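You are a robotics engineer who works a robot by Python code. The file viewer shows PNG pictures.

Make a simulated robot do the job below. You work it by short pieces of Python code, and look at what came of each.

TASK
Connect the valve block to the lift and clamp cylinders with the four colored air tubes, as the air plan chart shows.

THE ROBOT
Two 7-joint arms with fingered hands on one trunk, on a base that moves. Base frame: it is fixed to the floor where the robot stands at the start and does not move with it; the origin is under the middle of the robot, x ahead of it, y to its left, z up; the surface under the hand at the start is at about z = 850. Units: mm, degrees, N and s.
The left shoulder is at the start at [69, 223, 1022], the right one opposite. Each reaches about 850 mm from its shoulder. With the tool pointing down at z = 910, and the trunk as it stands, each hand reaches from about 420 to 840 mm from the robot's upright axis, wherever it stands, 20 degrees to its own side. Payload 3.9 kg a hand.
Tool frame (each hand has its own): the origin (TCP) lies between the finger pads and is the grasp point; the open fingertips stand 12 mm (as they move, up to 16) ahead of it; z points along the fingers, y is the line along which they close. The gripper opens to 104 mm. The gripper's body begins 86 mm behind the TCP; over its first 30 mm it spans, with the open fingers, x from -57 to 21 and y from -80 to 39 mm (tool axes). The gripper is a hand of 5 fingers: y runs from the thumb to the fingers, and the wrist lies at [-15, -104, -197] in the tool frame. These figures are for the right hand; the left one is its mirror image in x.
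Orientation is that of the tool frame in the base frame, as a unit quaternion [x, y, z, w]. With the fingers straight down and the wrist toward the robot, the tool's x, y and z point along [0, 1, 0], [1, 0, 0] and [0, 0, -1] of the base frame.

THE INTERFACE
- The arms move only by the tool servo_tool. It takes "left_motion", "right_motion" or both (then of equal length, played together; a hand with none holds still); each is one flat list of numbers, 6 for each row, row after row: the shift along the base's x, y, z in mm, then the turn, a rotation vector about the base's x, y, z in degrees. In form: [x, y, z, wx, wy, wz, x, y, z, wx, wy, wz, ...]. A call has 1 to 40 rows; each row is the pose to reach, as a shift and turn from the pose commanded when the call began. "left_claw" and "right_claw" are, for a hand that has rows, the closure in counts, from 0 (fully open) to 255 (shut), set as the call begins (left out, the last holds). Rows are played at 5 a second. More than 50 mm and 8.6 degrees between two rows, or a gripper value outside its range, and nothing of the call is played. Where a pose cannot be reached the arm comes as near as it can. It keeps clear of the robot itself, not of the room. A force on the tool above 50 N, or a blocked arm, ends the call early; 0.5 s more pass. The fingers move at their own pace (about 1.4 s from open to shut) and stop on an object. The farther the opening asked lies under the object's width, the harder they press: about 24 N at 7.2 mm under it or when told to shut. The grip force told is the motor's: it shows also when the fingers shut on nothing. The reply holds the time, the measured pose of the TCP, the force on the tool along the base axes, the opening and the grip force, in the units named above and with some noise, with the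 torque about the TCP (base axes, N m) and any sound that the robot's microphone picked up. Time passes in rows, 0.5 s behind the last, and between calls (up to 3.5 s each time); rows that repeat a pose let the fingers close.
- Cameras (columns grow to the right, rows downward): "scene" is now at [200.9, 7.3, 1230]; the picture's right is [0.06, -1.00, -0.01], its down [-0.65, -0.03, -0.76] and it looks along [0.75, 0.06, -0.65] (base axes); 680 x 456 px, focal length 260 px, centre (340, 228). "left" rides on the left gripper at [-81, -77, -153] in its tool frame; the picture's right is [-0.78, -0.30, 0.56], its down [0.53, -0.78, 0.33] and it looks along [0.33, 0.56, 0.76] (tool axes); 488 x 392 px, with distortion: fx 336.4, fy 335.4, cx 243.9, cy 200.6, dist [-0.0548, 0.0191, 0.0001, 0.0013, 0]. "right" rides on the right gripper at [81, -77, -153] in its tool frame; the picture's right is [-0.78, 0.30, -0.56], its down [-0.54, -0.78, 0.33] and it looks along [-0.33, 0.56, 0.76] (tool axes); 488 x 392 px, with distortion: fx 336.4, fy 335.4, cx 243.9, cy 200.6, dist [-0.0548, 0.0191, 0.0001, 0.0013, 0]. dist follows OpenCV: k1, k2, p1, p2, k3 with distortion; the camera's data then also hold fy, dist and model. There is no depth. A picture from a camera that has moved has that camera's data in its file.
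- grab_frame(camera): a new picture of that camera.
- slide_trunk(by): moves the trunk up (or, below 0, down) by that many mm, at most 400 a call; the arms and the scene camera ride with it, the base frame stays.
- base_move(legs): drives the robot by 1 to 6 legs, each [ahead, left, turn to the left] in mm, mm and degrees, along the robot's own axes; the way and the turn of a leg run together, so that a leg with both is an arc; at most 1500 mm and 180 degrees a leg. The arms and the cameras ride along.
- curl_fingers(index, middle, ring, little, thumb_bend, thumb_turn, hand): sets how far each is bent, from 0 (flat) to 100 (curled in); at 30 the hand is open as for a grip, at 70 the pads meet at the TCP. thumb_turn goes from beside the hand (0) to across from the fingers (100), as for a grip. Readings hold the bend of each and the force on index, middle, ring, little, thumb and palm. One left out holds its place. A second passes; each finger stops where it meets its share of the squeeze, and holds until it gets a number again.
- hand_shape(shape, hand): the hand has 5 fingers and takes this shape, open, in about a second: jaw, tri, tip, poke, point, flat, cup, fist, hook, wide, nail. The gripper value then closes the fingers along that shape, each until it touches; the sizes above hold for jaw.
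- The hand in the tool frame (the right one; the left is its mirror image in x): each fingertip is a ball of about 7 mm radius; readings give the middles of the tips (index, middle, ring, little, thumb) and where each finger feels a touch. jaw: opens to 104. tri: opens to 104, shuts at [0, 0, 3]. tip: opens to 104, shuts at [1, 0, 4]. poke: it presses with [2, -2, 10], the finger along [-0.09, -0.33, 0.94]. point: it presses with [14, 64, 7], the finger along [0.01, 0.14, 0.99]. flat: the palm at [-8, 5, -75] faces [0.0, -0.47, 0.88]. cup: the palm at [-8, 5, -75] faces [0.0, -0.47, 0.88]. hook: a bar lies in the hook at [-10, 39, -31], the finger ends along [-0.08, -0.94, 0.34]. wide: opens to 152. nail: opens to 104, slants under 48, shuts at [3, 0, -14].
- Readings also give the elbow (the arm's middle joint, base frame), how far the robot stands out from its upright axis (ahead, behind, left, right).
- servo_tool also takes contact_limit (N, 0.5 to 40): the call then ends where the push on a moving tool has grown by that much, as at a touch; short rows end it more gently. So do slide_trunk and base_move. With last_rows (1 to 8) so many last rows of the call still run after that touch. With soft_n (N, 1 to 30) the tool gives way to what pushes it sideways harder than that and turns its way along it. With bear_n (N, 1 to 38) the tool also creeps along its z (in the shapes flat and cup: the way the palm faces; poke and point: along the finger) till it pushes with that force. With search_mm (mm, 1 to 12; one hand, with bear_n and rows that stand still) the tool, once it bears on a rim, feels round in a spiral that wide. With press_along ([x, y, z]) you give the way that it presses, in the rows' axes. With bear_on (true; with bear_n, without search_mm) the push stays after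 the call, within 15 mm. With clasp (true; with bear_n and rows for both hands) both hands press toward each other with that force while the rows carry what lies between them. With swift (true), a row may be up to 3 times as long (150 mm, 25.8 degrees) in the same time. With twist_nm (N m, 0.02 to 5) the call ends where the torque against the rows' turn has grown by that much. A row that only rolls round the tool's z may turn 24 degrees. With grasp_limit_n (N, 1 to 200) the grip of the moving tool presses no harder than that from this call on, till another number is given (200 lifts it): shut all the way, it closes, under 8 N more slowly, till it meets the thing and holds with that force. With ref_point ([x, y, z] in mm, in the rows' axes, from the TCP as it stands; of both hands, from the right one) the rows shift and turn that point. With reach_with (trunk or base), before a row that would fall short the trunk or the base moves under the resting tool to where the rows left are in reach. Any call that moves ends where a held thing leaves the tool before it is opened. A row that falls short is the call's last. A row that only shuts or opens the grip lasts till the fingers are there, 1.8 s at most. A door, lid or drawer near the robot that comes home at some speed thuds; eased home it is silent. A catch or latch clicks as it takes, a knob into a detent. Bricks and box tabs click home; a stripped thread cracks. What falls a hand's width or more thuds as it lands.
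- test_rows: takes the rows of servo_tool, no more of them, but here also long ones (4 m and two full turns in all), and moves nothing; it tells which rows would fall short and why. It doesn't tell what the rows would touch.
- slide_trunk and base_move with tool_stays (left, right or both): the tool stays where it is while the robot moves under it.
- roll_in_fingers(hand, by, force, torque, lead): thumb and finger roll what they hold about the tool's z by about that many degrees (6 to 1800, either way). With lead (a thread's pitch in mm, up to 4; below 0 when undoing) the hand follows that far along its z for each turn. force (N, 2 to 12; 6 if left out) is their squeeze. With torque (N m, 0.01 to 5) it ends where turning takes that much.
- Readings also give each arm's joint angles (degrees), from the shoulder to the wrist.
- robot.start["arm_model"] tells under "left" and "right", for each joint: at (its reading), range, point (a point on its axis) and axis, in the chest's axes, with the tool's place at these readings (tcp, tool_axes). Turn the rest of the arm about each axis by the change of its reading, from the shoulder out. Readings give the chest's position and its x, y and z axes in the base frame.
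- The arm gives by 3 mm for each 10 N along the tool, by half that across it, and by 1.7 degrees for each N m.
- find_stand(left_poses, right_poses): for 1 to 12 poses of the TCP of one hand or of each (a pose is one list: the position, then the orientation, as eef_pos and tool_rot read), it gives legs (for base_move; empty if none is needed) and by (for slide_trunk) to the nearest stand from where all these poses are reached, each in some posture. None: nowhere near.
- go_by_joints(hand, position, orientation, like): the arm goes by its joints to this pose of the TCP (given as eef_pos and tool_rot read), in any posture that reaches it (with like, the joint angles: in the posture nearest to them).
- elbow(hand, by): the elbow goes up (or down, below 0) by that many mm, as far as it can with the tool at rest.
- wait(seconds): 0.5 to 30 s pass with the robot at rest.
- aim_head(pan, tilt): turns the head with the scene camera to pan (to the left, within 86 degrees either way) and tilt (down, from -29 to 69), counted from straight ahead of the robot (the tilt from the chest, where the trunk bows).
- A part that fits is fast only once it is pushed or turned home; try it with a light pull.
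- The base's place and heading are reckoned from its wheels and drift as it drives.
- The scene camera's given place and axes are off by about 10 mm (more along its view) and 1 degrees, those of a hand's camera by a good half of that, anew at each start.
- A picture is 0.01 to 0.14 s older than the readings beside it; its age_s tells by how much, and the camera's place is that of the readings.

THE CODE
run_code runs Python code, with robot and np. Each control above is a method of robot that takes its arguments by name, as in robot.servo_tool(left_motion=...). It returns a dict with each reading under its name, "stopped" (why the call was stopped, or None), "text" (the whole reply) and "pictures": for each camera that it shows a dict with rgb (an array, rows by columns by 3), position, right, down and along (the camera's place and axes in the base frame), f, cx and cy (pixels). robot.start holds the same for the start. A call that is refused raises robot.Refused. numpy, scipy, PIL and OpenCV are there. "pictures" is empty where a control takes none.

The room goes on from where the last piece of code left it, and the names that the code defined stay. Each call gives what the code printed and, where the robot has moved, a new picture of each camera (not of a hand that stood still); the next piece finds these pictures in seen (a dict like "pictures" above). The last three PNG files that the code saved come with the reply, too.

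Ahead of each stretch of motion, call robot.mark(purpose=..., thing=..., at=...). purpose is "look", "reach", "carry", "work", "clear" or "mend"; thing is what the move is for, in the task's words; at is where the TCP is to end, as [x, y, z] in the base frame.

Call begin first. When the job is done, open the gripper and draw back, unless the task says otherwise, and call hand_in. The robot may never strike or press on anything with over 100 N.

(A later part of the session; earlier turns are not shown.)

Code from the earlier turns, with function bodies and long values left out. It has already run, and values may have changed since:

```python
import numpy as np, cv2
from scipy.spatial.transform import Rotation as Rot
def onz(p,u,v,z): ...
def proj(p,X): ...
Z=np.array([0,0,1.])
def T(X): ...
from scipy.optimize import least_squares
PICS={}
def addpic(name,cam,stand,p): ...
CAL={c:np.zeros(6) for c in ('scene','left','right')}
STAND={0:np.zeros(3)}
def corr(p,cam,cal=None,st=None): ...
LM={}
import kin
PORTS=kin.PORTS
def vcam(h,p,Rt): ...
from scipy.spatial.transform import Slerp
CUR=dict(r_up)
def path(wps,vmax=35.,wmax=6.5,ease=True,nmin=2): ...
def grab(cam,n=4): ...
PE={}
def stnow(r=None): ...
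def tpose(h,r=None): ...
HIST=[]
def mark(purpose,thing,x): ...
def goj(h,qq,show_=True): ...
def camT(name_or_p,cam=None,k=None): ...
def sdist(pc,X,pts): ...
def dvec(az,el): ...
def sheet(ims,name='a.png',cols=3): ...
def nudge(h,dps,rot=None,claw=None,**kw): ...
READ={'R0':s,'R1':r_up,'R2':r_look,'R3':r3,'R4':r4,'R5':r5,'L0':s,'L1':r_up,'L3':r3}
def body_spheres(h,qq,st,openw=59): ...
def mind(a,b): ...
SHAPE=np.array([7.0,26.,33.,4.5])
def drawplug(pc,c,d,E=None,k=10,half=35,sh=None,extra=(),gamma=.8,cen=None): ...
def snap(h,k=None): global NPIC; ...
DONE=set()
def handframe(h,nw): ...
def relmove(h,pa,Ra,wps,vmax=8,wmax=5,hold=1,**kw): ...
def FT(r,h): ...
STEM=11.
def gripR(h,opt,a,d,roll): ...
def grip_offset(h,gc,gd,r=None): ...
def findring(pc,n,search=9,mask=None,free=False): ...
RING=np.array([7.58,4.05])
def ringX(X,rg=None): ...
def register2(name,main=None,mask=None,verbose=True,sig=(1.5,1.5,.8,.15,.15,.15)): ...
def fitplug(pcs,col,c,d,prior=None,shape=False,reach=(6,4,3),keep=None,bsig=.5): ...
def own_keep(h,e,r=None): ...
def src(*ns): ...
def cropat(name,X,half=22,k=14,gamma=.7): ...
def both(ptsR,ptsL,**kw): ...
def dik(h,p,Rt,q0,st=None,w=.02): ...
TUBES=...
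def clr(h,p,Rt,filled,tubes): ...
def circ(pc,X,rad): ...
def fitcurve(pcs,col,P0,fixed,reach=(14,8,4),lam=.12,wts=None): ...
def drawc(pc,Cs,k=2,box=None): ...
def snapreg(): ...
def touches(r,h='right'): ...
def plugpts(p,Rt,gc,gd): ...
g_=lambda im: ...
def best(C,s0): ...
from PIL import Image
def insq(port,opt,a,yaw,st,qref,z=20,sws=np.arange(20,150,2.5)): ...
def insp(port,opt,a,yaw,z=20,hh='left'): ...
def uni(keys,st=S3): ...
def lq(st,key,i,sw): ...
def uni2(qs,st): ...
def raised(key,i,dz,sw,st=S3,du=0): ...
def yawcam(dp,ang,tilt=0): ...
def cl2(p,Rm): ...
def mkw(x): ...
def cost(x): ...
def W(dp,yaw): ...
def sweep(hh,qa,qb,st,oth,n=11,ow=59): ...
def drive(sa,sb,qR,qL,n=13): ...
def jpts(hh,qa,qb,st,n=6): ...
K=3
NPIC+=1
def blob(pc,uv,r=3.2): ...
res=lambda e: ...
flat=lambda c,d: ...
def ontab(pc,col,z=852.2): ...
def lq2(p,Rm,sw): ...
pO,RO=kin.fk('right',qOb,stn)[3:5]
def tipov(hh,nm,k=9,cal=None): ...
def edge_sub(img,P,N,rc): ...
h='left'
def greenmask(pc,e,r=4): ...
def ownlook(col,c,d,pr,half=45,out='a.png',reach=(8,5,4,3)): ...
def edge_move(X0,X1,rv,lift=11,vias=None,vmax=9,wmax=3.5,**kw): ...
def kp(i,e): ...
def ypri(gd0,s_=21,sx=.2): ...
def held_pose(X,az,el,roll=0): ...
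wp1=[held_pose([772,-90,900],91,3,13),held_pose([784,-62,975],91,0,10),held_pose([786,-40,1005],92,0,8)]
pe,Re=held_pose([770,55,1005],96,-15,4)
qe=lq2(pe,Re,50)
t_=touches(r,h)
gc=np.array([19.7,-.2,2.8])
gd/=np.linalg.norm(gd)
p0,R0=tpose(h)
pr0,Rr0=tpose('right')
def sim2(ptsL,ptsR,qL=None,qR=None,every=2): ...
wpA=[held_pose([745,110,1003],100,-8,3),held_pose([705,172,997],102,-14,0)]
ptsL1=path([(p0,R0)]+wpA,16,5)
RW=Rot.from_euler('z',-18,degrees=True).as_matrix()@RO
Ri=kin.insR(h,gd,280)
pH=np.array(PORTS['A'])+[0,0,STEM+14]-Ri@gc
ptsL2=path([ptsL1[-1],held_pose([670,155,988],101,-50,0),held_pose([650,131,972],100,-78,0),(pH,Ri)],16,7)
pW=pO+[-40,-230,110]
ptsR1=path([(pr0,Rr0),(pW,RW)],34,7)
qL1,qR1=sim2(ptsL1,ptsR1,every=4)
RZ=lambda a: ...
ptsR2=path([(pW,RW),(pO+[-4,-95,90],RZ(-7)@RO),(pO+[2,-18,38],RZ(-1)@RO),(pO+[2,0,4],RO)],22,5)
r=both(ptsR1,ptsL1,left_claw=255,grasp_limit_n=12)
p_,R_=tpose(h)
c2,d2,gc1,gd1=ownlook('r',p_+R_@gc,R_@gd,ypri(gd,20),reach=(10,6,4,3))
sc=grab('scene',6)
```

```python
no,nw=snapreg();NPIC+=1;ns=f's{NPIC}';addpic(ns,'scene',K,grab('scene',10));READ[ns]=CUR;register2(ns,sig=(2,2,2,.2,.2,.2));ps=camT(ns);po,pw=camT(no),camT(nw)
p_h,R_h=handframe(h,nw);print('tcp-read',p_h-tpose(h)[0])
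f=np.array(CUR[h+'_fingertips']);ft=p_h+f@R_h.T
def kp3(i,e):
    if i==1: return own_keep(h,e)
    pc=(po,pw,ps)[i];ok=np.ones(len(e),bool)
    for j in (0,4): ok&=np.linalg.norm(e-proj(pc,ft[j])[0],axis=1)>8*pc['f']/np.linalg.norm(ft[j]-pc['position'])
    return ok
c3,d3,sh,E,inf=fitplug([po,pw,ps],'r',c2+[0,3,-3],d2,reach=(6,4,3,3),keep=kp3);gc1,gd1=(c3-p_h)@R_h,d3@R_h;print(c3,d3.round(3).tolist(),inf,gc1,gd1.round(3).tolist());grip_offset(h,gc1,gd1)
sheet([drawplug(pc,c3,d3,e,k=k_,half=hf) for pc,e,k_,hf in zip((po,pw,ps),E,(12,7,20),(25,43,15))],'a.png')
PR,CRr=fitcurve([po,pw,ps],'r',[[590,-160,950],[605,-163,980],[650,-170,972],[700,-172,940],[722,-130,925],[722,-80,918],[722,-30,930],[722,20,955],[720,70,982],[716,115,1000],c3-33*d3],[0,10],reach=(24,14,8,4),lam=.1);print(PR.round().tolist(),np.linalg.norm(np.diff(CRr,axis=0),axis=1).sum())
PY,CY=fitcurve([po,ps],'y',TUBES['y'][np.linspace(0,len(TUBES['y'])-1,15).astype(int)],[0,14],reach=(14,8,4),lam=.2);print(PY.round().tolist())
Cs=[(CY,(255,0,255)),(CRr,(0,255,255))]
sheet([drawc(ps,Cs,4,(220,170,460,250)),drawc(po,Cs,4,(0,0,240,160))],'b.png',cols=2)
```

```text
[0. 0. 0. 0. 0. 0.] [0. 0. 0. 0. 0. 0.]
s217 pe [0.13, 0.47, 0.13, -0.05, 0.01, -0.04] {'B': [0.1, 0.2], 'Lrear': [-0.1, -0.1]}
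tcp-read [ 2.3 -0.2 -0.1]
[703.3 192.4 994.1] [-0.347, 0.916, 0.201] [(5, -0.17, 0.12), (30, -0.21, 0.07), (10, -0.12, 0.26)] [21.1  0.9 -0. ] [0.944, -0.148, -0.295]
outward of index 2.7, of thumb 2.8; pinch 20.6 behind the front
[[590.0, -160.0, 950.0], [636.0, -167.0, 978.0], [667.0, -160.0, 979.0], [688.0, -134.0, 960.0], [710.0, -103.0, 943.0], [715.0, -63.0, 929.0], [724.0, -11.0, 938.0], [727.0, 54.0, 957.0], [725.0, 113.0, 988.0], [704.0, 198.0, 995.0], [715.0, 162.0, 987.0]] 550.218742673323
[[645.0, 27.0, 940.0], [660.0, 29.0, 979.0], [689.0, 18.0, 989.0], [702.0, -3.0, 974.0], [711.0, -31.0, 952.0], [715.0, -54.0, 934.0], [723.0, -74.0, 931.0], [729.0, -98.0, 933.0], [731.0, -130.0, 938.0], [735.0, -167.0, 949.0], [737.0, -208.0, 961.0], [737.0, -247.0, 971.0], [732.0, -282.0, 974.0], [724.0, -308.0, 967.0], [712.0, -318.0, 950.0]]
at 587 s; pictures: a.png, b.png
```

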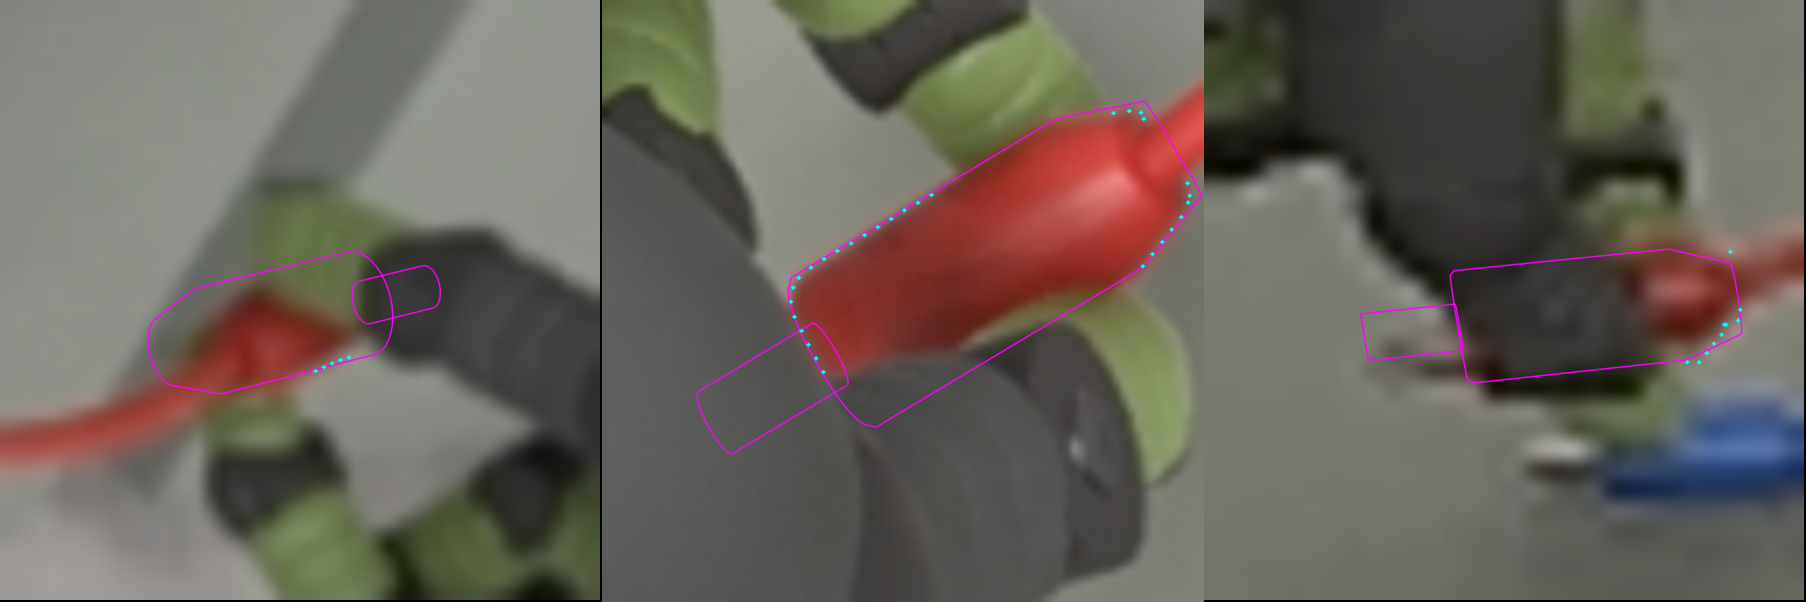

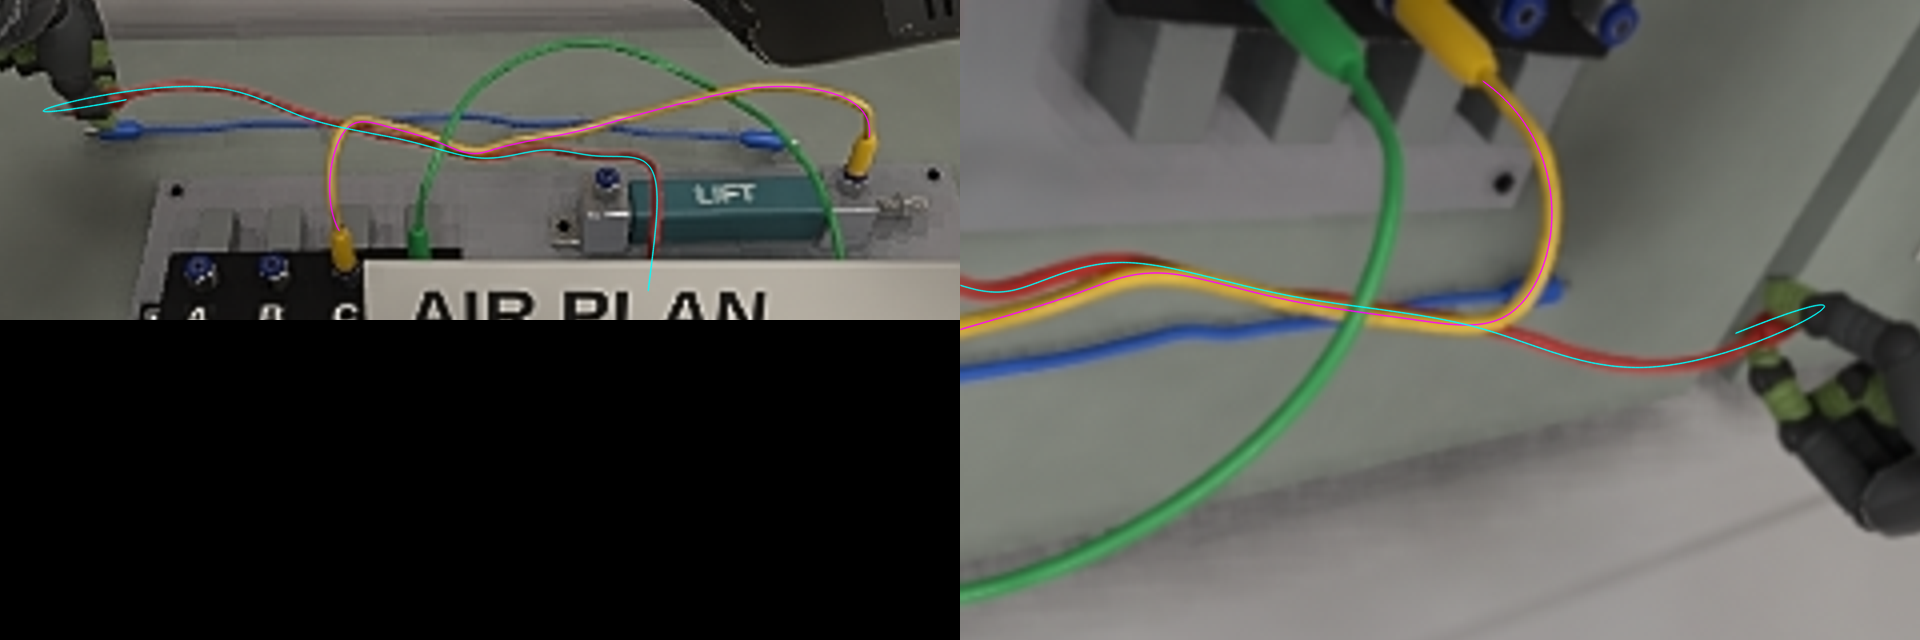

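```python
print('A,B pred',proj(pw,np.array([PORTS['A'],PORTS['B']])),'obs',proj(po,np.array([PORTS['A'],PORTS['B']])))
for n in 'AB':
    for pc in (pw,po):
        o=findring(pc,n,search=12);print(n,None if o is None else (o[0],len(o[1]),round(o[2],2)))
Image.fromarray(g_(pw['rgb'])).crop((290,230,488,392)).resize((1386,1134),Image.LANCZOS).save('a.png')
for r_ in HIST[225:241]+HIST[-12:]:
    hh='right' if r_['time_s']<550 else 'left';print(r_['time_s'],r_[hh+'_gripper_width'],r_[hh+'_gripper_force'],r_[hh+'_finger forces'][0],r_[hh+'_bend'])
```

```text
A,B pred [[395.7 382.9]
 [479.8 369.7]] obs [[164.4   7.1]
 [140.7   4.4]]
A None
A None
B None
B None
510.6 1.0 5.7 7.1 [67.0, 100.0, 100.0, 100.0, 69.0, 100.0]
513.7 1.0 5.7 7.2 [67.0, 100.0, 100.0, 100.0, 69.0, 100.0]
515.7 1.1 6.2 6.7 [67.0, 100.0, 100.0, 100.0, 69.0, 100.0]
516.5 1.1 6.3 6.9 [67.0, 100.0, 100.0, 100.0, 69.0, 100.0]
517.4 1.0 6.0 6.9 [67.0, 100.0, 100.0, 100.0, 69.0, 100.0]
519.7 0.9 5.8 7.0 [68.0, 100.0, 100.0, 100.0, 69.0, 100.0]
521.5 1.6 12.2 11.3 [70.0, 100.0, 100.0, 100.0, 68.0, 100.0]
525.0 22.1 0.2 0.1 [60.0, 93.0, 95.0, 96.0, 61.0, 100.0]
526.9 7.4 3.0 3.1 [67.0, 99.0, 100.0, 100.0, 65.0, 100.0]
528.0 7.2 13.4 8.9 [68.0, 100.0, 100.0, 100.0, 65.0, 100.0]
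530.4 21.2 0.2 0.0 [62.0, 93.0, 95.0, 96.0, 61.0, 100.0]
532.3 11.4 12.2 10.3 [69.0, 100.0, 100.0, 100.0, 64.0, 100.0]
533.3 11.4 11.9 10.3 [69.0, 100.0, 100.0, 100.0, 64.0, 100.0]
535.2 9.0 23.6 20.8 [68.0, 100.0, 100.0, 100.0, 64.0, 100.0]
537.0 8.2 24.3 21.5 [67.0, 100.0, 100.0, 100.0, 64.0, 100.0]
537.9 7.6 23.9 21.6 [68.0, 100.0, 100.0, 100.0, 65.0, 100.0]
564.0 29.1 0.1 0.0 [59.0, 93.0, 95.0, 96.0, 59.0, 100.0]
565.8 18.6 0.1 0.0 [62.0, 93.0, 95.0, 96.0, 62.0, 100.0]
568.0 19.4 0.0 0.8 [62.0, 93.0, 95.0, 96.0, 62.0, 100.0]
570.1 4.1 4.6 6.5 [66.0, 98.0, 100.0, 100.0, 67.0, 100.0]
571.8 3.9 3.2 4.0 [66.0, 98.0, 99.0, 100.0, 67.0, 100.0]
573.5 2.6 1.6 3.8 [66.0, 96.0, 98.0, 99.0, 68.0, 100.0]
574.4 2.2 2.4 5.0 [65.0, 96.0, 98.0, 99.0, 68.0, 100.0]
576.5 18.5 0.1 0.4 [63.0, 93.0, 95.0, 96.0, 63.0, 100.0]
577.9 8.1 2.7 3.3 [66.0, 97.0, 99.0, 100.0, 67.0, 100.0]
580.3 8.9 3.7 4.1 [66.0, 98.0, 100.0, 100.0, 67.0, 100.0]
582.7 8.8 4.2 4.0 [66.0, 98.0, 100.0, 100.0, 67.0, 100.0]
586.7 7.9 5.0 5.4 [67.0, 100.0, 100.0, 100.0, 67.0, 100.0]
at 587 s; pictures: a.png
```

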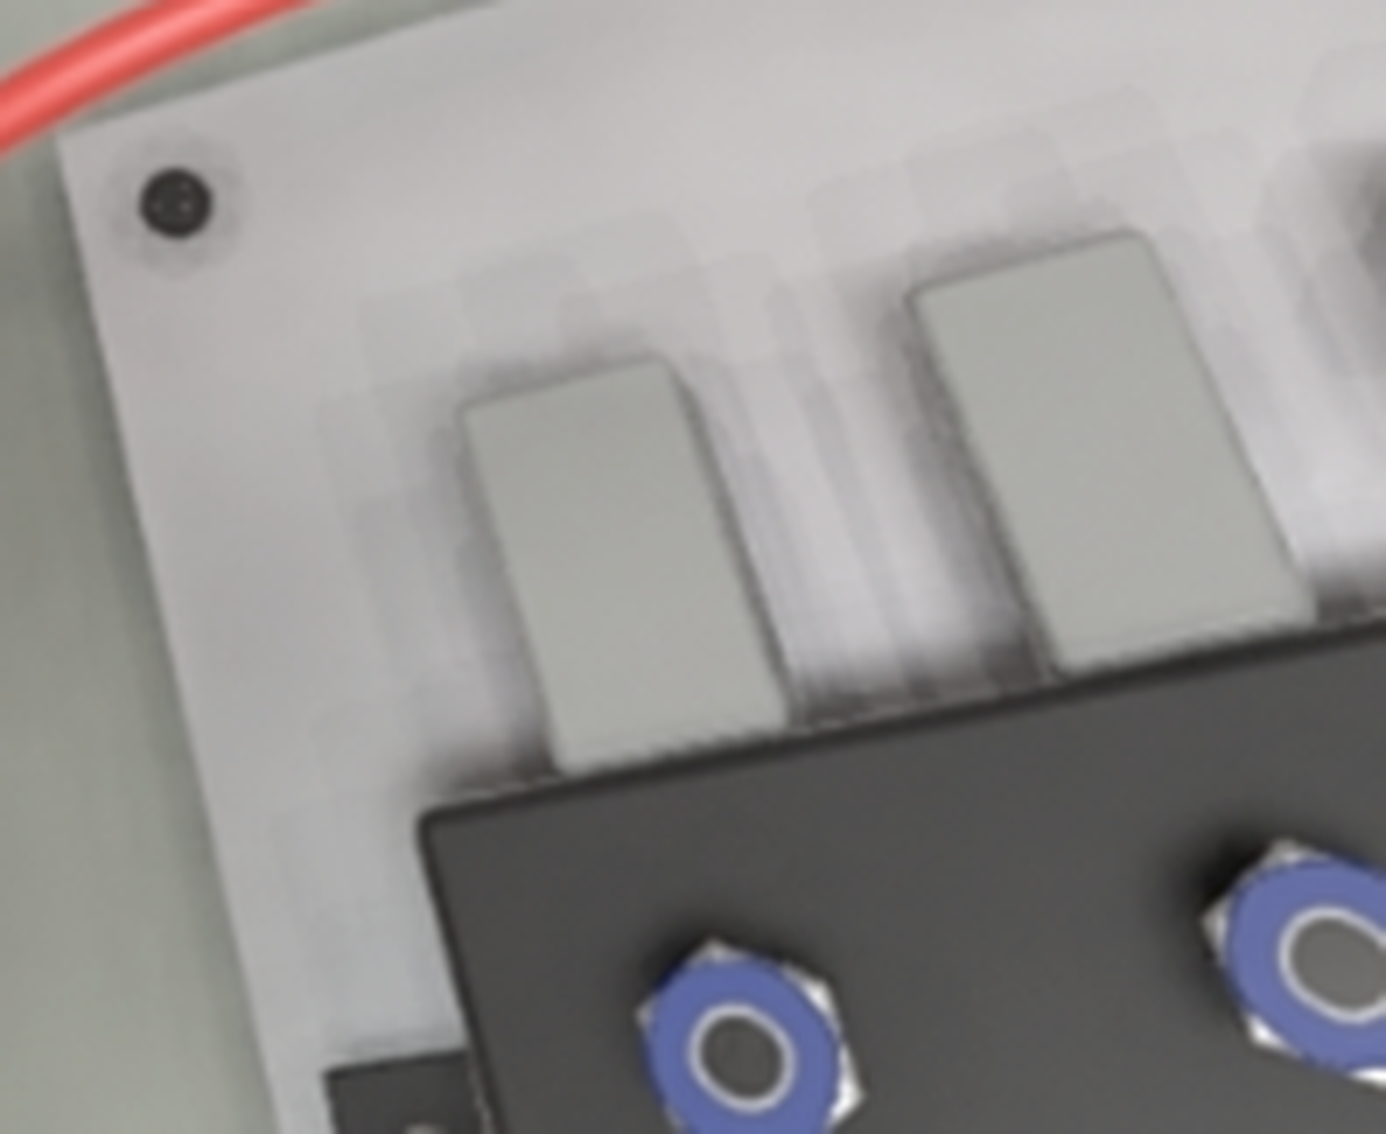

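```python
def regpts(name,f,sig=(3,3,1.5,.2,.2,.2),w=.3):
    cam,k,p=PICS[name];X=np.array([LM[n] for n in f]);px=np.array(list(f.values()),float)
    res=lambda e:np.r_[((proj(corr(p,cam,CAL[cam]+e,STAND[k]),X)-px)/w).ravel(),e/np.array(sig)]
    PE[name]=least_squares(res,np.zeros(6),loss='soft_l1').x;print(name,PE[name].round(2).tolist(),(res(PE[name])[:-6].reshape(-1,2)*w).round(1).tolist())
cv=lambda x,y:(290+(x+.5)/7-.5,230+(y+.5)/7-.5)
regpts(nw,{'A':cv(742,1057),'B':cv(1338,965),'hBL':blob(pw,cv(177,203),6.5)});pw=camT(nw);p_h,R_h=handframe(h,nw);print('tcp-read',p_h-tpose(h)[0])
for nm,(x,y),z in (('corner',(421,822),893),('edge',(497,1130),893),('back edge',(1380,622),893),('tab',(325,1073),864),('tab',(465,1052),864),('sol',(462,408),883),('sol',(660,352),883),('sol',(560,770),883),('plate',(60,137),858.2),('plate',(275,1120),858.2)): print(nm,onz(pw,*cv(x,y),z))
gc=np.array([18.5,-.2,.5]);gd=np.array([1,0,.03]);gd/=np.linalg.norm(gd);print('pinch',p_h+R_h@np.array([0,-.3,.3]),R_h@gd)
```

```text
w216 [0.92, 2.32, 1.97, -0.05, -0.01, -0.05] [[0.1, 0.1], [-0.1, -0.1], [0.1, 0.0]]
tcp-read [ 1.   0.5 -3. ]
corner [668.  148.5 893. ]
edge [639.7 148.3 893. ]
back edge [670.2  59.9 893. ]
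tab [646.2 171.5 864. ]
tab [646.4 155.7 864. ]
sol [709.9 135.  883. ]
sol [710.8 112.9 883. ]
sol [671.3 135.1 883. ]
plate [763.6 181.6 858.2]
plate [642.1 179.9 858.2]
pinch [705.2 172.3 993. ] [-0.2  1.  -0.1]
at 587 s; pictures: none, as the robot has not moved
```

```python
pin=np.array([0,-.3,.3]);p0,R0=tpose(h);off=np.array([1,.5,-3.]);pr0,Rr0=tpose('right')
def hp(X,az,th,roll=0):
    Rm=gripR(h,'b',0,dvec(az,th),roll);return np.array(X,float)-off-Rm@pin,Rm
wp=[hp([676,167,935],99,-5),hp([660,163.8,905],98,-4)]
ptsL=path([(p0,R0)]+wp,20,5,ease=False)+[hp([659,163.5,z],98,-4) for z in (898,894,891,888,886,886)]
pM,RM=pO+[-2,-80,70],Rot.from_rotvec(np.radians(-7)*np.cross(dvec(65,0),Z)).as_matrix()@RZ(-5)@RO
print(proj(vcam('right',pM,RM),np.array([PORTS['A'],PORTS['B'],[659,163,886]])),proj(vcam('right',pO,RO),np.array([PORTS['A'],PORTS['B'],[659,163,886]])))
ptsR=path([(pr0,Rr0),((pr0+pM)/2+[8,0,8],Slerp([0,1],Rot.from_matrix([Rr0,RM]))(.5).as_matrix()),(pM,RM)],20,4);sim2(ptsL,ptsR)
```

```text
[[122.6  38.9]
 [ 87.1  26.3]
 [129.6  48.2]] [[81.5 45.5]
 [28.  27.9]
 [89.2 54.7]]
L xyz q big low soft | R xyz q big gap
[[ 696  170  979  -22   41   37  127   30  -88   45  150  109  130  601 -162 1217  115   16 -113  104    0    7    6   57  208]
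 [ 678  167  943  -26   37   35  127   27  -83   43  132   74  120  613 -132 1213  116   10 -113  100    0    9    7   56  185]
 [ 659  163  908  -30   33   32  127   22  -77   42  122   42   99  623  -99 1207  116    5 -112   96    0   11    7   57  169]
 [ 658  163  897  -30   32   31  126   21  -76   42  125   33   91  630  -65 1198  116   -1 -112   91    0   13    8   58  147]
 [ 658  163  891  -30   31   30  126   20  -75   42  127   28   87  634  -33 1186  115   -7 -113   87    0   15    8   57  122]
 [ 658  163  889  -30   31   30  125   20  -74   42  128   26   86  635  -16 1179  115   -9 -113   85    0   16    8   56  108]
 [ 658  163  889  -30   31   30  125   20  -74   42  128   26   86  635  -16 1179  115   -9 -113   85    0   16    8   56  108]]
at 587 s; pictures: none, as the robot has not moved
```

```python
ptsL=path([(p0,R0),hp([674,167,935],99,-5),hp([659,164,903],98,-4)],14,5)
mark('mend','red tube plug, swivelled back in the pinch on the block edge',hp([659,164,886],98,-4)[0])
r=both(ptsR,ptsL);print(r['left_fingertips'][0],r['left_fingertips'][4],touches(r,h))
def look2L(gc,gd,col='r',reach=(8,5,3,3),sy=.5,sdy=.06,out='a.png',sig=(3,3,1.5,.2,.2,.2),sa=.5):
    no,nw=snap(h)
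    for n in (no,nw): register2(n,sig=sig)
    po,pw=camT(no),camT(nw);p_h,R_h=handframe(h,nw);f=np.array(CUR[h+'_fingertips']);ft=p_h+f@R_h.T;t_=touches(CUR,h)
    ym=(t_[0][0][1]+t_[0][4][1])/2 if t_ and t_[0][0] and t_[0][4] else (f[0][1]+f[4][1])/2
    def kp(i,e):
        if i==1: return own_keep(h,e)
        ok=np.ones(len(e),bool)
        for j in (0,4): ok&=np.linalg.norm(e-proj(po,ft[j])[0],axis=1)>8*po['f']/np.linalg.norm(ft[j]-po['position'])
        return ok
    gd0=np.array(gd,float)
    c,d,sh,E,inf=fitplug([po,pw],col,p_h+R_h@gc,R_h@gd,reach=reach,keep=kp,prior=lambda c,d:[(((c-20*d-p_h)@R_h)[1]-ym)/sy,(d@R_h)[1]/sdy,((d@R_h)[2]-gd0[2])/sa])
    gc,gd=(c-p_h)@R_h,d@R_h;print('front',c,'az %.1f el %.1f'%(np.degrees(np.arctan2(d[1],d[0])),np.degrees(np.arcsin(d[2]))),inf,'in hand',gc,gd.round(3).tolist(),'a %.1f'%np.degrees(np.arctan2(gd[2],abs(gd[0]))),'tcp-read',p_h-tpose(h)[0]);grip_offset(h,gc,gd)
    print('tips',ft[0],ft[4]);sheet([drawplug(pc,c,d,e,k=9,half=45,extra=[(circ(pc,ft[j],7),(255,255,0)) for j in (0,4)]) for pc,e in zip((po,pw),E)],out,cols=2);return c,d,gc,gd
c2,d2,gc1,gd1=look2L(gc,gd)
```

```text
t 589.9 stopped: None | trunk [-383.0, 8.0] chest [ 129.3  -48.1 1270. ]
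left T [659.7 164.9 908. ] F(t) [-0.9  0.1  0.4] Tq [0.0, 0.05, -0.01] w 8.5 gf 5.7 ff [5.1, 0.1, 0.0, 0.0, 5.4, 0.0] 
    q [-30.4, 32.0, 32.2, 127.6, 21.7, -76.9, 42.2] sw 51 clear 119
right T [ 634.8  -16.6 1179.6] F(t) [-0.7  0.9  0.1] Tq [-0.02, -0.01, -0.01] w 27.2 gf 0.0 ff [0.0, 0.2, 0.0, 0.0, 0.0, 0.0] 
    q [113.3, -8.4, -110.9, 85.6, -9.7, 15.2, 16.5] sw 123 clear 124
  >> left_touch : [[-1.0, 6.4, 3.2], None, None, None, [0.0, -5.8, 3.0]]
  >> left joints allow a turn about the tool's z of : [230.0, -160.0]
  >> right joints allow a turn about the tool's z of : [110.0, -30.0]
[-1.3, 11.4, 4.2] [0.2, -12.2, 3.0] [[[-1.0, 6.4, 3.2], None, None, None, [0.0, -5.8, 3.0]]]
o218 pe [0.24, 0.64, 0.13, -0.02, 0.01, -0.01] {'A': [-0.0, -0.0], 'B': [0.0, 0.0]}
w218 no ports
front [659.1 184.5 903.8] az 99.6 el -2.0 [(32, -1.33, 0.45), (29, -0.21, 0.37)] in hand [20.5  1.6  1.6] [0.999, -0.026, -0.035] a -2.0 tcp-read [ 0.7 -0.8 -1.1]
outward of index -1.8, of thumb -0.7; pinch 21.1 behind the front
tips [671.9 164.1 902.8] [648.3 162.4 903.9]
at 590 s; pictures: scene, right, left, a.png
```

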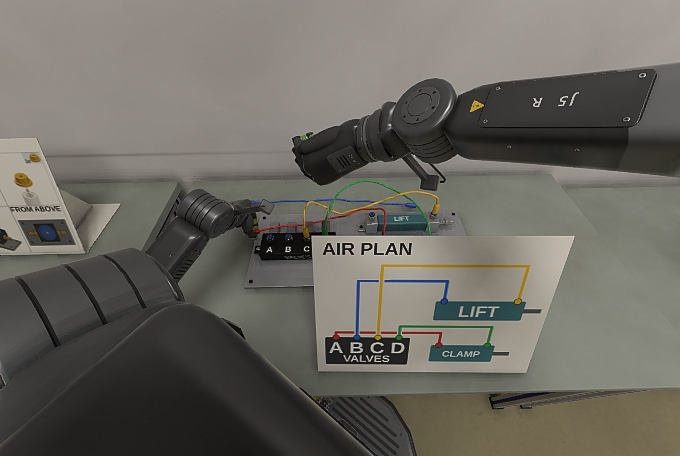

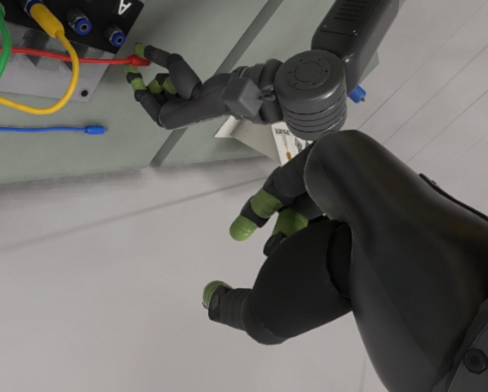

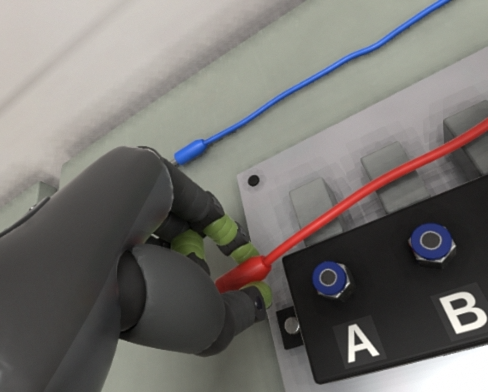

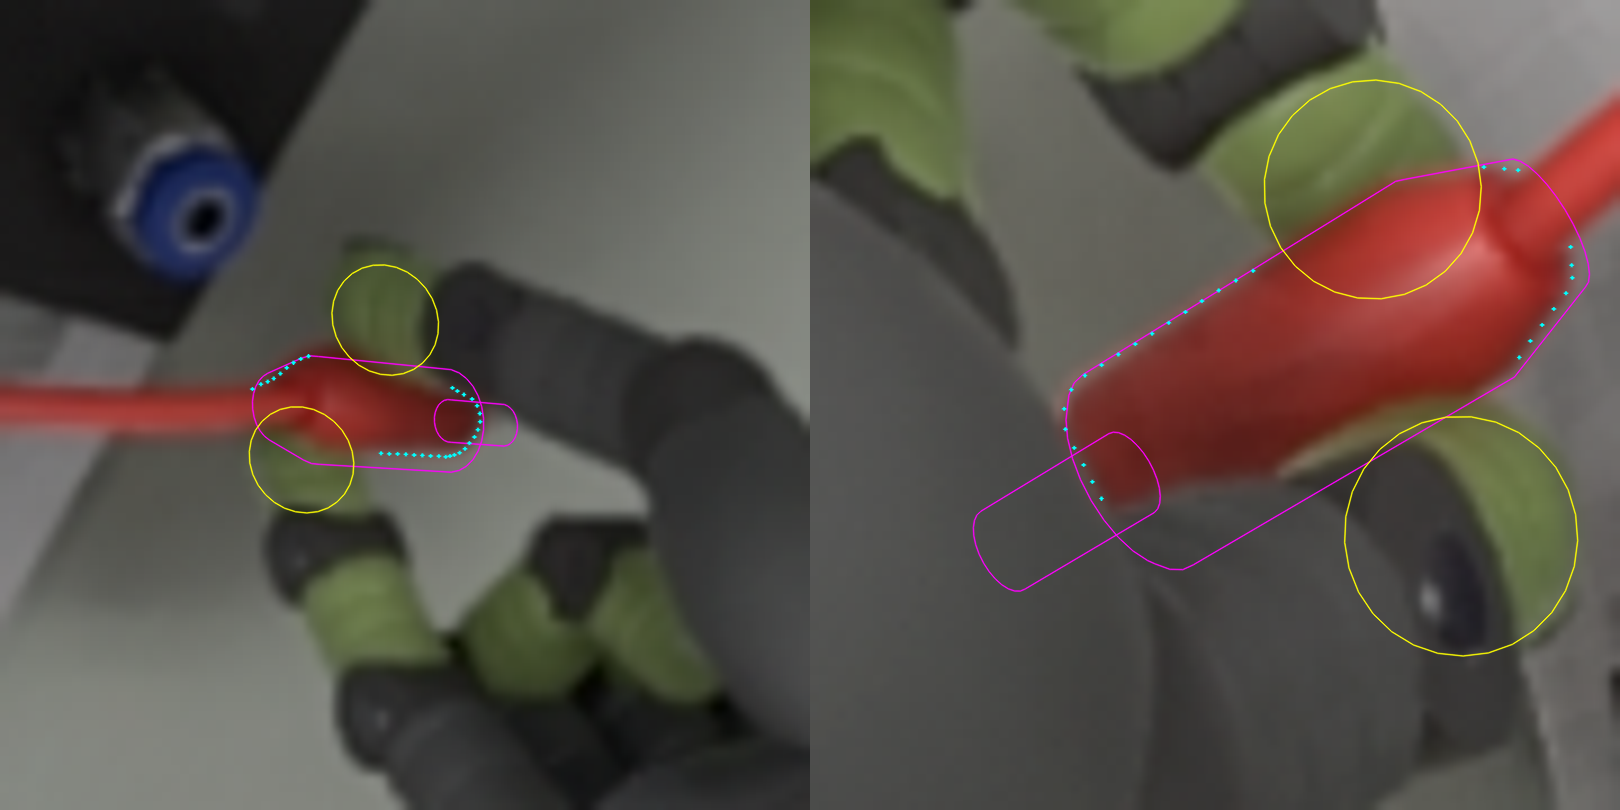

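```python
no,nw=f'o{NPIC}',f'w{NPIC}';pw=camT(nw)
for n in 'AB':
    for fr in (False,True):
        o=findring(pw,n,free=fr);print(n,None if o is None else (o[0],len(o[1]),round(o[2],2),o[3]))
print(RING,SHAPE);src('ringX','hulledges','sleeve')
sheet([cropat(nw,PORTS['A'],30,12),cropat(nw,PORTS['B'],30,12)],'a.png',cols=2)
```

```text
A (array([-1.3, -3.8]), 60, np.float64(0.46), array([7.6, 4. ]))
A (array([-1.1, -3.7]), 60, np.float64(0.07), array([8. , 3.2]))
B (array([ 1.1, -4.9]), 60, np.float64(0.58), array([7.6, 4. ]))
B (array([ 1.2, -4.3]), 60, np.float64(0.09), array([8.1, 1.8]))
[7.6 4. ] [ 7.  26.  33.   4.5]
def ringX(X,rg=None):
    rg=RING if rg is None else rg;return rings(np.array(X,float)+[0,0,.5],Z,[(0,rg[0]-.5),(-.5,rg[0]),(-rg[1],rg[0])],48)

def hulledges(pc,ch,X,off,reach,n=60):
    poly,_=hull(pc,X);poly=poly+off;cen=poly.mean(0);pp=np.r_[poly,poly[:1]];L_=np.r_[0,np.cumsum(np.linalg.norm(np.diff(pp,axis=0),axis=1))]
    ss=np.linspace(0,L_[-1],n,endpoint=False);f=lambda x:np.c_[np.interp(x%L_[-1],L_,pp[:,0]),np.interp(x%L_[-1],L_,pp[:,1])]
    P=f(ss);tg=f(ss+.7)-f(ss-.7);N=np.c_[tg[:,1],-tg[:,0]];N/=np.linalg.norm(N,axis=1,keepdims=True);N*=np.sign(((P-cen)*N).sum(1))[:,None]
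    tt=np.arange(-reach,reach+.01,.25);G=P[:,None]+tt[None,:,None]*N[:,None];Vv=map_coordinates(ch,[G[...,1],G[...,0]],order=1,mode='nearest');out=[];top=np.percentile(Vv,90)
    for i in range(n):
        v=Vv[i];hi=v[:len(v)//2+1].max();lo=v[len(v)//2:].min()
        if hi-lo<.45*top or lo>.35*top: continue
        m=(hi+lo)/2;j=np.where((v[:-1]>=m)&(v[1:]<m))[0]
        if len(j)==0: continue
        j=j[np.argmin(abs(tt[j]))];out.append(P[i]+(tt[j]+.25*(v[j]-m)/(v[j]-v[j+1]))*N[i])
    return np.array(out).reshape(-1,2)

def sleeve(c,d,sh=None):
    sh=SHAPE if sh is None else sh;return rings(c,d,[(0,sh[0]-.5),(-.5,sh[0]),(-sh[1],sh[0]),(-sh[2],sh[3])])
at 590 s; pictures: a.png
```

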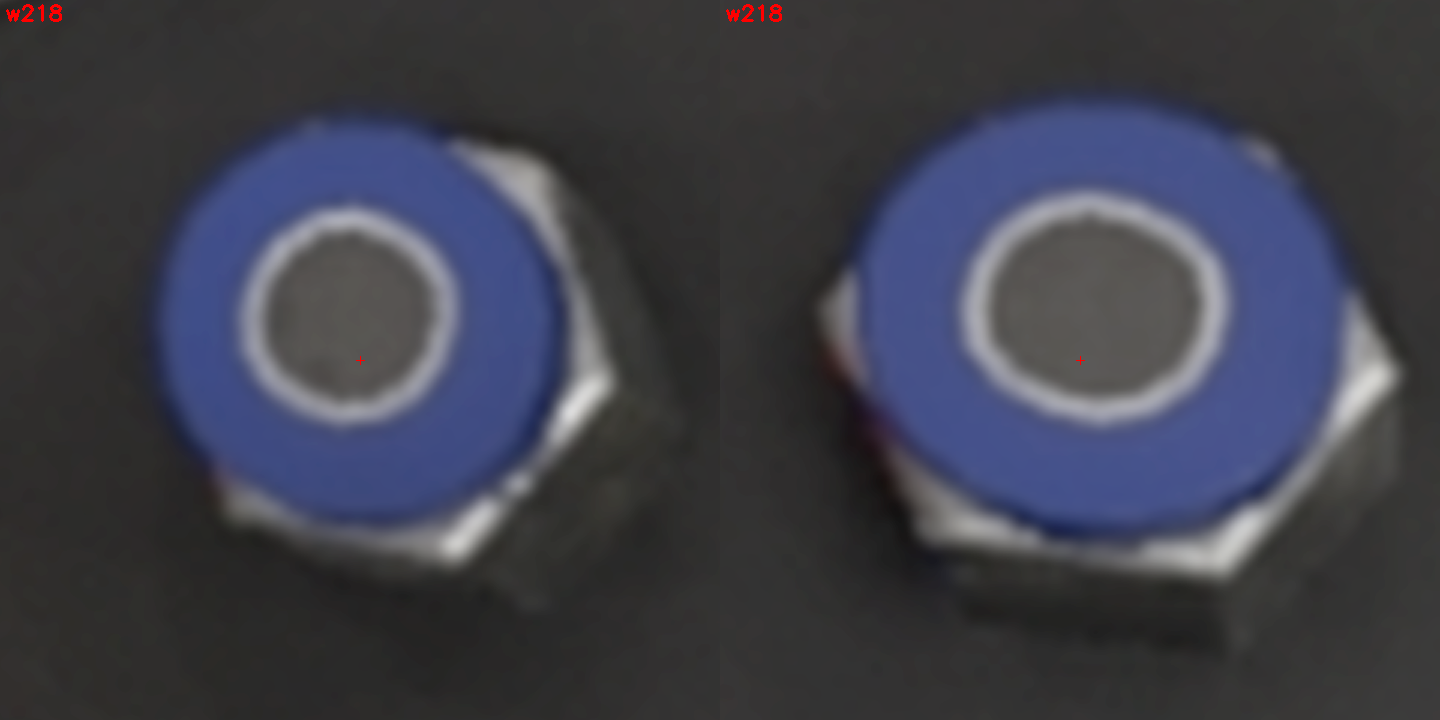

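```python
_findring0=findring
def findring(pc,n,search=9,mask=None,free=False):
    o=_findring0(pc,n,search,mask,free)
    if o is None or free or o[2]<.2: return o
    X=np.array(PORTS[n]);E=o[1];x=least_squares(lambda x:np.r_[sdist(pc,ringX(X),E-x[:2])-x[2],(x[2]-.3)*(1 if len(E)>45 else 4)],np.r_[o[0],0],loss='soft_l1',f_scale=.3).x
    return x[:2],E,np.median(abs(sdist(pc,ringX(X),E-x[:2])-x[2])),RING
register2(nw,sig=(3,3,2.5,.2,.2,.2));pw=camT(nw);po=camT(no);p_h,R_h=handframe(h,nw);print('tcp-read',p_h-tpose(h)[0],'hBL',blob(pw,proj(pw,T(LM['hBL']))[0],7.5)-proj(pw,T(LM['hBL']))[0])
f=np.array(CUR[h+'_fingertips']);ft=p_h+f@R_h.T
def kp(i,e):
    if i==1: return own_keep(h,e)
    ok=np.ones(len(e),bool)
    for j,rad in ((0,0),(4,9)): ok&=np.linalg.norm(e-proj(po,ft[j])[0],axis=1)>rad*po['f']/np.linalg.norm(ft[j]-po['position'])
    return ok
c3,d3,sh,E,inf=fitplug([po,pw],'r',c2+[-2,0,-2],dvec(103,-8),reach=(7,5,3,3,2),keep=kp);gc1,gd1=(c3-p_h)@R_h,d3@R_h;print(c3,'az %.1f el %.1f'%(np.degrees(np.arctan2(d3[1],d3[0])),np.degrees(np.arcsin(d3[2]))),inf,gc1,gd1.round(3).tolist());grip_offset(h,gc1,gd1);print(ft[[0,4]])
sheet([drawplug(pc,c3,d3,e,k=k_,half=hf,extra=[(circ(pc,ft[j],7),(255,255,0)) for j in (0,4)]) for pc,e,k_,hf in zip((po,pw),E,(15,10),(30,45))],'a.png',cols=2)
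```

```text
w218 pe [1.32, 2.44, 3.13, -0.03, -0.0, -0.02] {'A': [0.2, 0.1], 'B': [-0.2, -0.0]}
tcp-read [-0.1  0.2 -5.1] hBL [0.7 0.5]
[657.3 183.  903. ] az 98.2 el -7.2 [(27, -0.29, 0.1), (28, -0.37, 0.16)] [18.   0.2 -1.5] [0.998, -0.001, 0.055]
outward of index -6.7, of thumb -5.4; pinch 18.2 behind the front
[[671.1 165.1 898.8]
 [647.5 163.3 899.8]]
at 590 s; pictures: a.png
```

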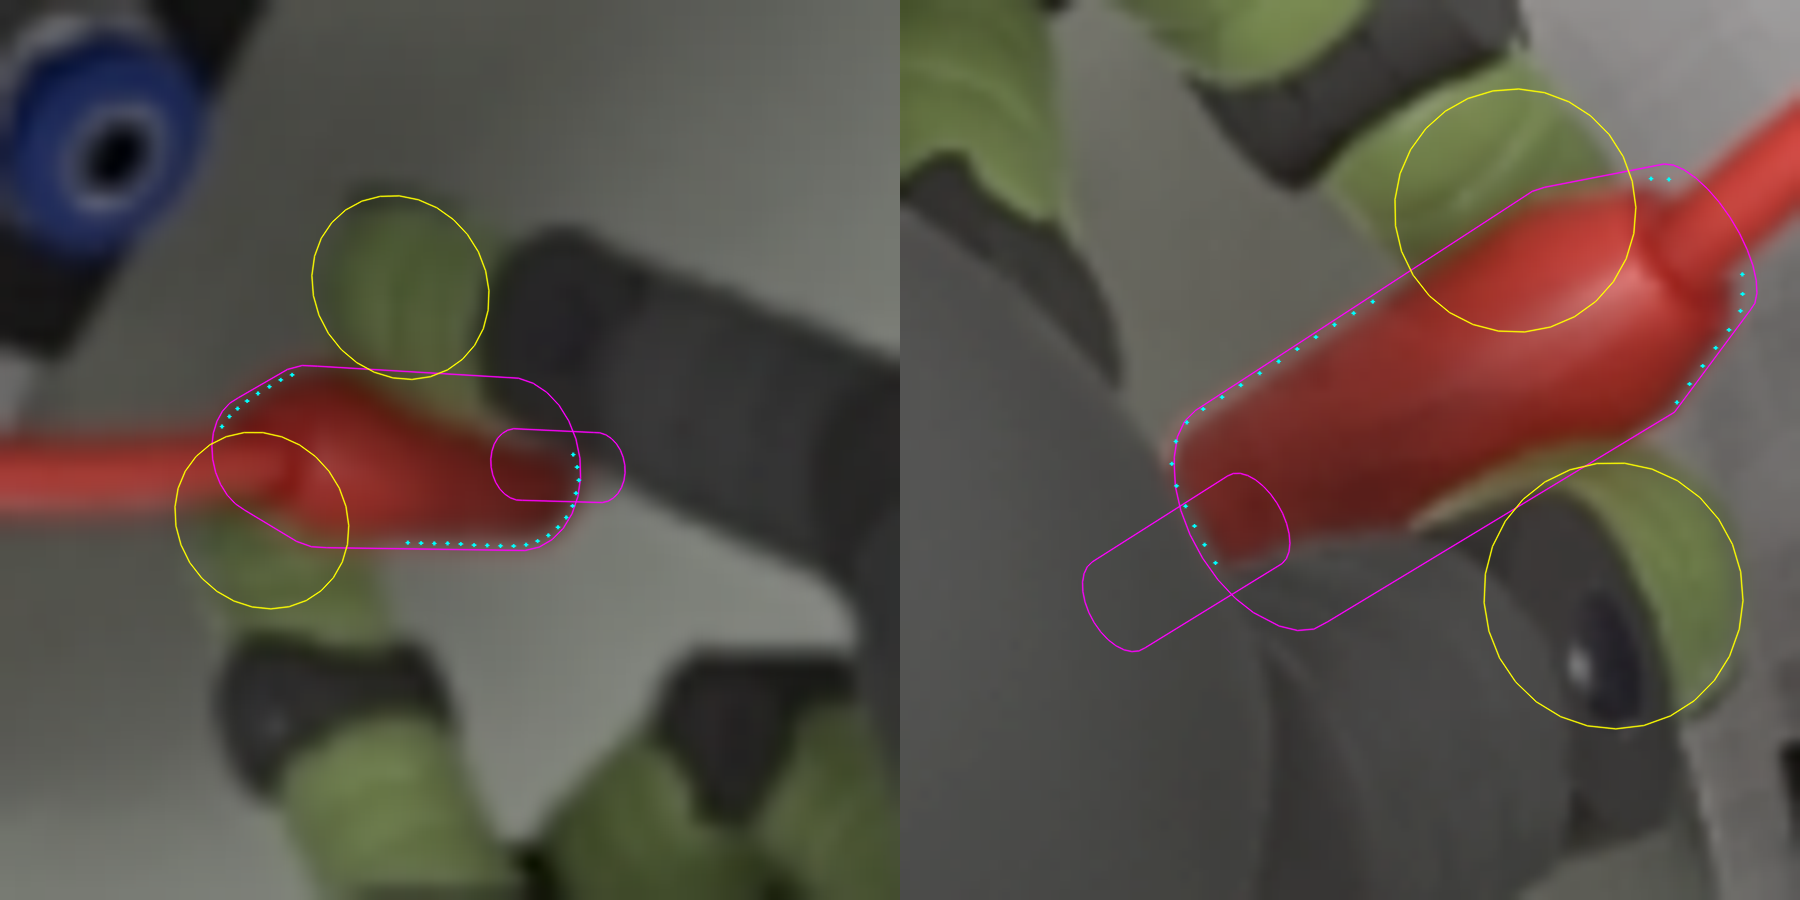

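```python
r=nudge(h,[[.3,-1.5,-3],[.5,-3,-6.5]]+[[.5,-3,-z] for z in (9.5,12.5,15,17,18.5,18.5)],contact_limit=5);print(r['left_fingertips'][0],r['left_fingertips'][4],touches(r,h),FT(r,h))
c2,d2,gc1,gd1=look2L(np.array([17,0,9.]),np.array([.88,0,.47]),reach=(12,8,5,3,3),sig=(3,3,2,.2,.2,.2))
```

```text
t 592.0 stopped: None | trunk [-383.0, 8.0] chest [ 129.2  -48.1 1270. ]
left T [660.  162.6 888.2] F(t) [-0.4  0.1 -0.6] Tq [-0.01, 0.04, 0.02] w 9.0 gf 5.8 ff [0.2, 0.0, 0.0, 0.0, 0.4, 0.0] 
    q [-30.0, 30.7, 30.0, 125.2, 19.6, -74.1, 42.0] sw 50 clear 114
  >> left_touch : [[-4.4, 7.1, -7.9], None, None, None, [1.0, -5.2, -7.9]]
  >> left joints allow a turn about the tool's z of : [230.0, -170.0]
[-1.9, 8.3, 1.5] [0.4, -8.4, 1.4] [[[-4.4, 7.1, -7.9], None, None, None, [1.0, -5.2, -7.9]]] [-0.4  0.1 -0.6]
o219 pe [0.19, 0.81, 0.21, -0.02, 0.01, -0.01] {'A': [0.0, -0.1], 'B': [-0.0, 0.1]}
w219 pe [1.21, 3.28, 3.36, -0.04, -0.01, -0.05] {'A': [0.2, 0.1], 'B': [-0.2, -0.1]}
front [662.8 175.  897. ] az 89.3 el -14.7 [(42, -0.4, 0.22), (39, -1.03, 0.41)] in hand [ 10.8   3.2 -13.7] [0.971, 0.148, 0.187] a 10.9 tcp-read [ 1.3  0.3 -4. ]
outward of index -17.2, of thumb -16.7; pinch 8.9 behind the front
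tips [669.8 162.1 882.8] [652.9 162.  882.8]
at 592 s; pictures: scene, left, a.png
```

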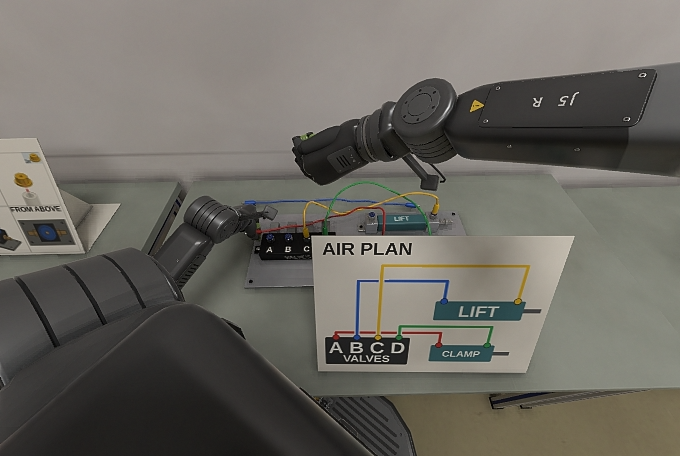

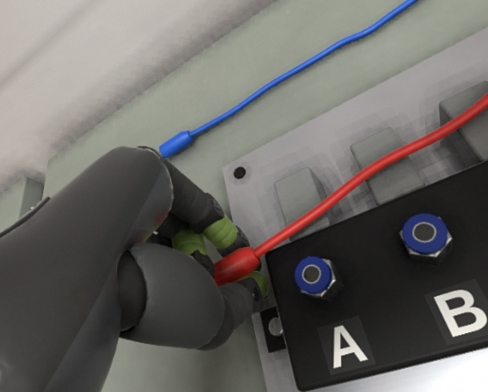

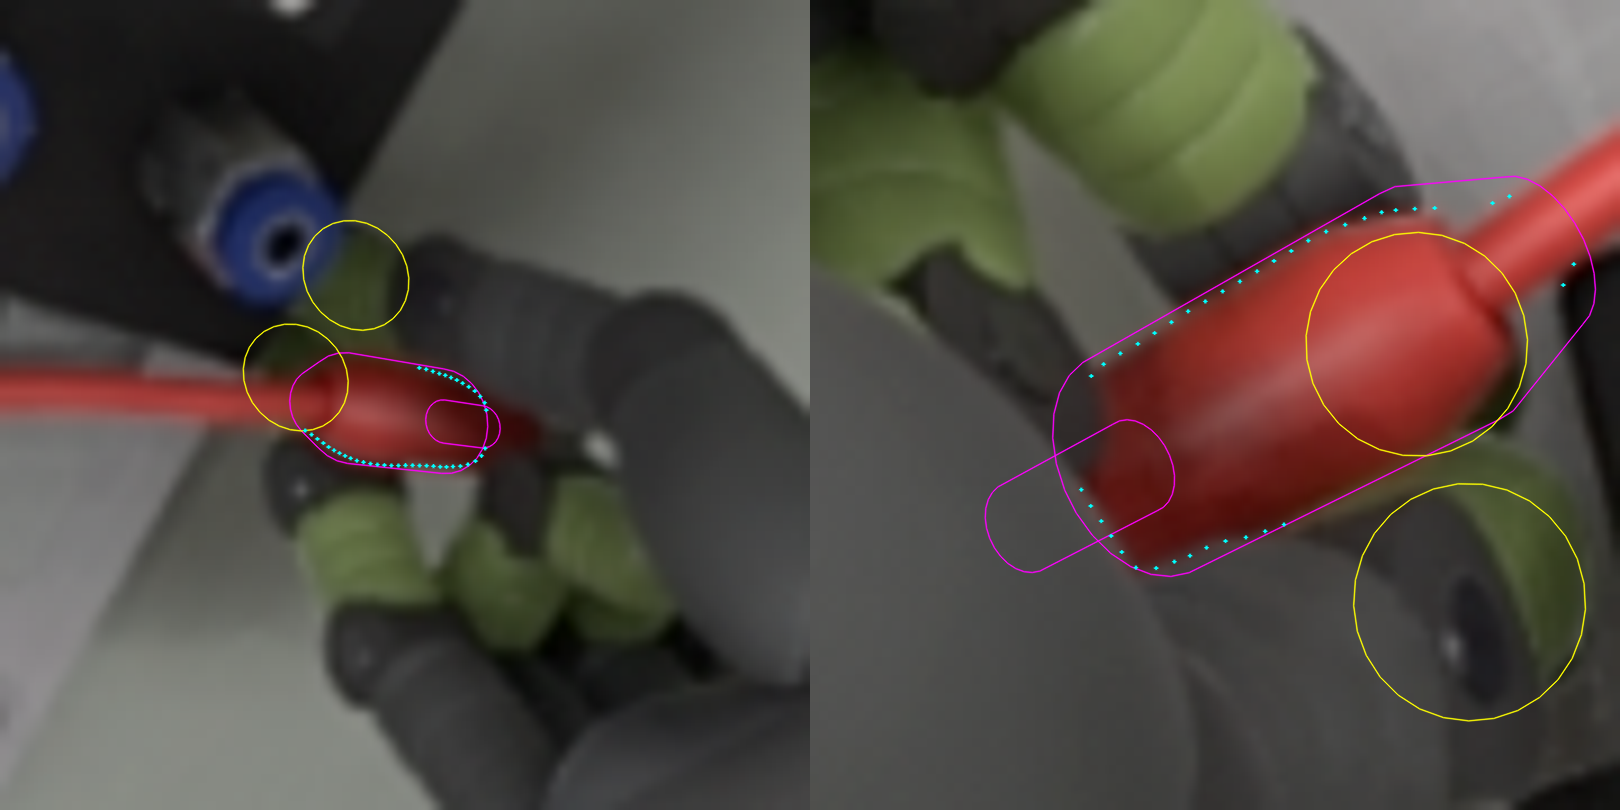

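```python
p0,R0=tpose(h);off=np.array([.8,.3,-3.]);pin=np.array([0,-.5,3.5])
pg,Rg=hp([661,164,903],95,22)
pts=[(p0,R0)]*3+path([(p0,R0),(pg,Rg)],5,4.5);sim2(pts,[tpose('right')],every=4)
mark('mend','red tube plug, grip anew at the block edge',pg)
r=nudge(h,[p-p0 for p,Rm in pts],[np.degrees(Rot.from_matrix(Rm@R0.T).as_rotvec()) for p,Rm in pts],claw=180);print(r['left_fingertips'][0],r['left_fingertips'][4],touches(r,h))
no,nw=snap(h)
for n in (no,nw): register2(n,sig=(3,3,2,.2,.2,.2))
sheet([cropat(no,[661,170,897],40,11),cropat(nw,[661,170,897],55,8)],'a.png',cols=2)
```

```text
L xyz q big low soft | R xyz q big gap
[[ 660  163  888  -30   31   30  125   20  -74   42  129   25   84  635  -17 1180  113   -9 -111   85  -10   16   16   57  110]
 [ 660  163  893  -28   33   27  126   15  -79   42  123   28   76  635  -17 1180  113   -9 -111   85  -10   16   16   57  106]
 [ 661  162  906  -20   40   14  126    4  -94   42   88   33   55  635  -17 1180  113   -9 -111   85  -10   16   16   57   71]
 [ 661  162  909  -18   41   10  126    1  -98   41   77   34   51  635  -17 1180  113   -9 -111   85  -10   16   16   57   60]]
t 595.7 stopped: None | trunk [-383.0, 8.0] chest [ 129.1  -47.5 1268.6]
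left T [661.1 159.9 908.3] F(t) [-0.3  0.1 -0.7] Tq [0.02, -0.01, 0.01] w 30.0 gf 0.2 ff [0.0, 0.1, 0.0, 0.0, 0.0, 0.0] 
    q [-18.2, 41.5, 9.7, 126.9, 1.4, -98.1, 42.0] sw 53 clear 74
  >> left joints allow a turn about the tool's z of : [250.0, -200.0]
[-1.4, 21.9, 3.8] [1.0, -23.1, 3.2] []
o220 pe [0.38, 0.99, -0.07, -0.03, 0.03, -0.0] {'A': [0.3, 0.0], 'B': [-0.2, -0.0]}
w220 pe [0.61, 1.49, 1.92, -0.02, 0.02, -0.03] {'A': [0.2, 0.0], 'B': [-0.1, 0.0]}
at 596 s; pictures: scene, left, a.png
```

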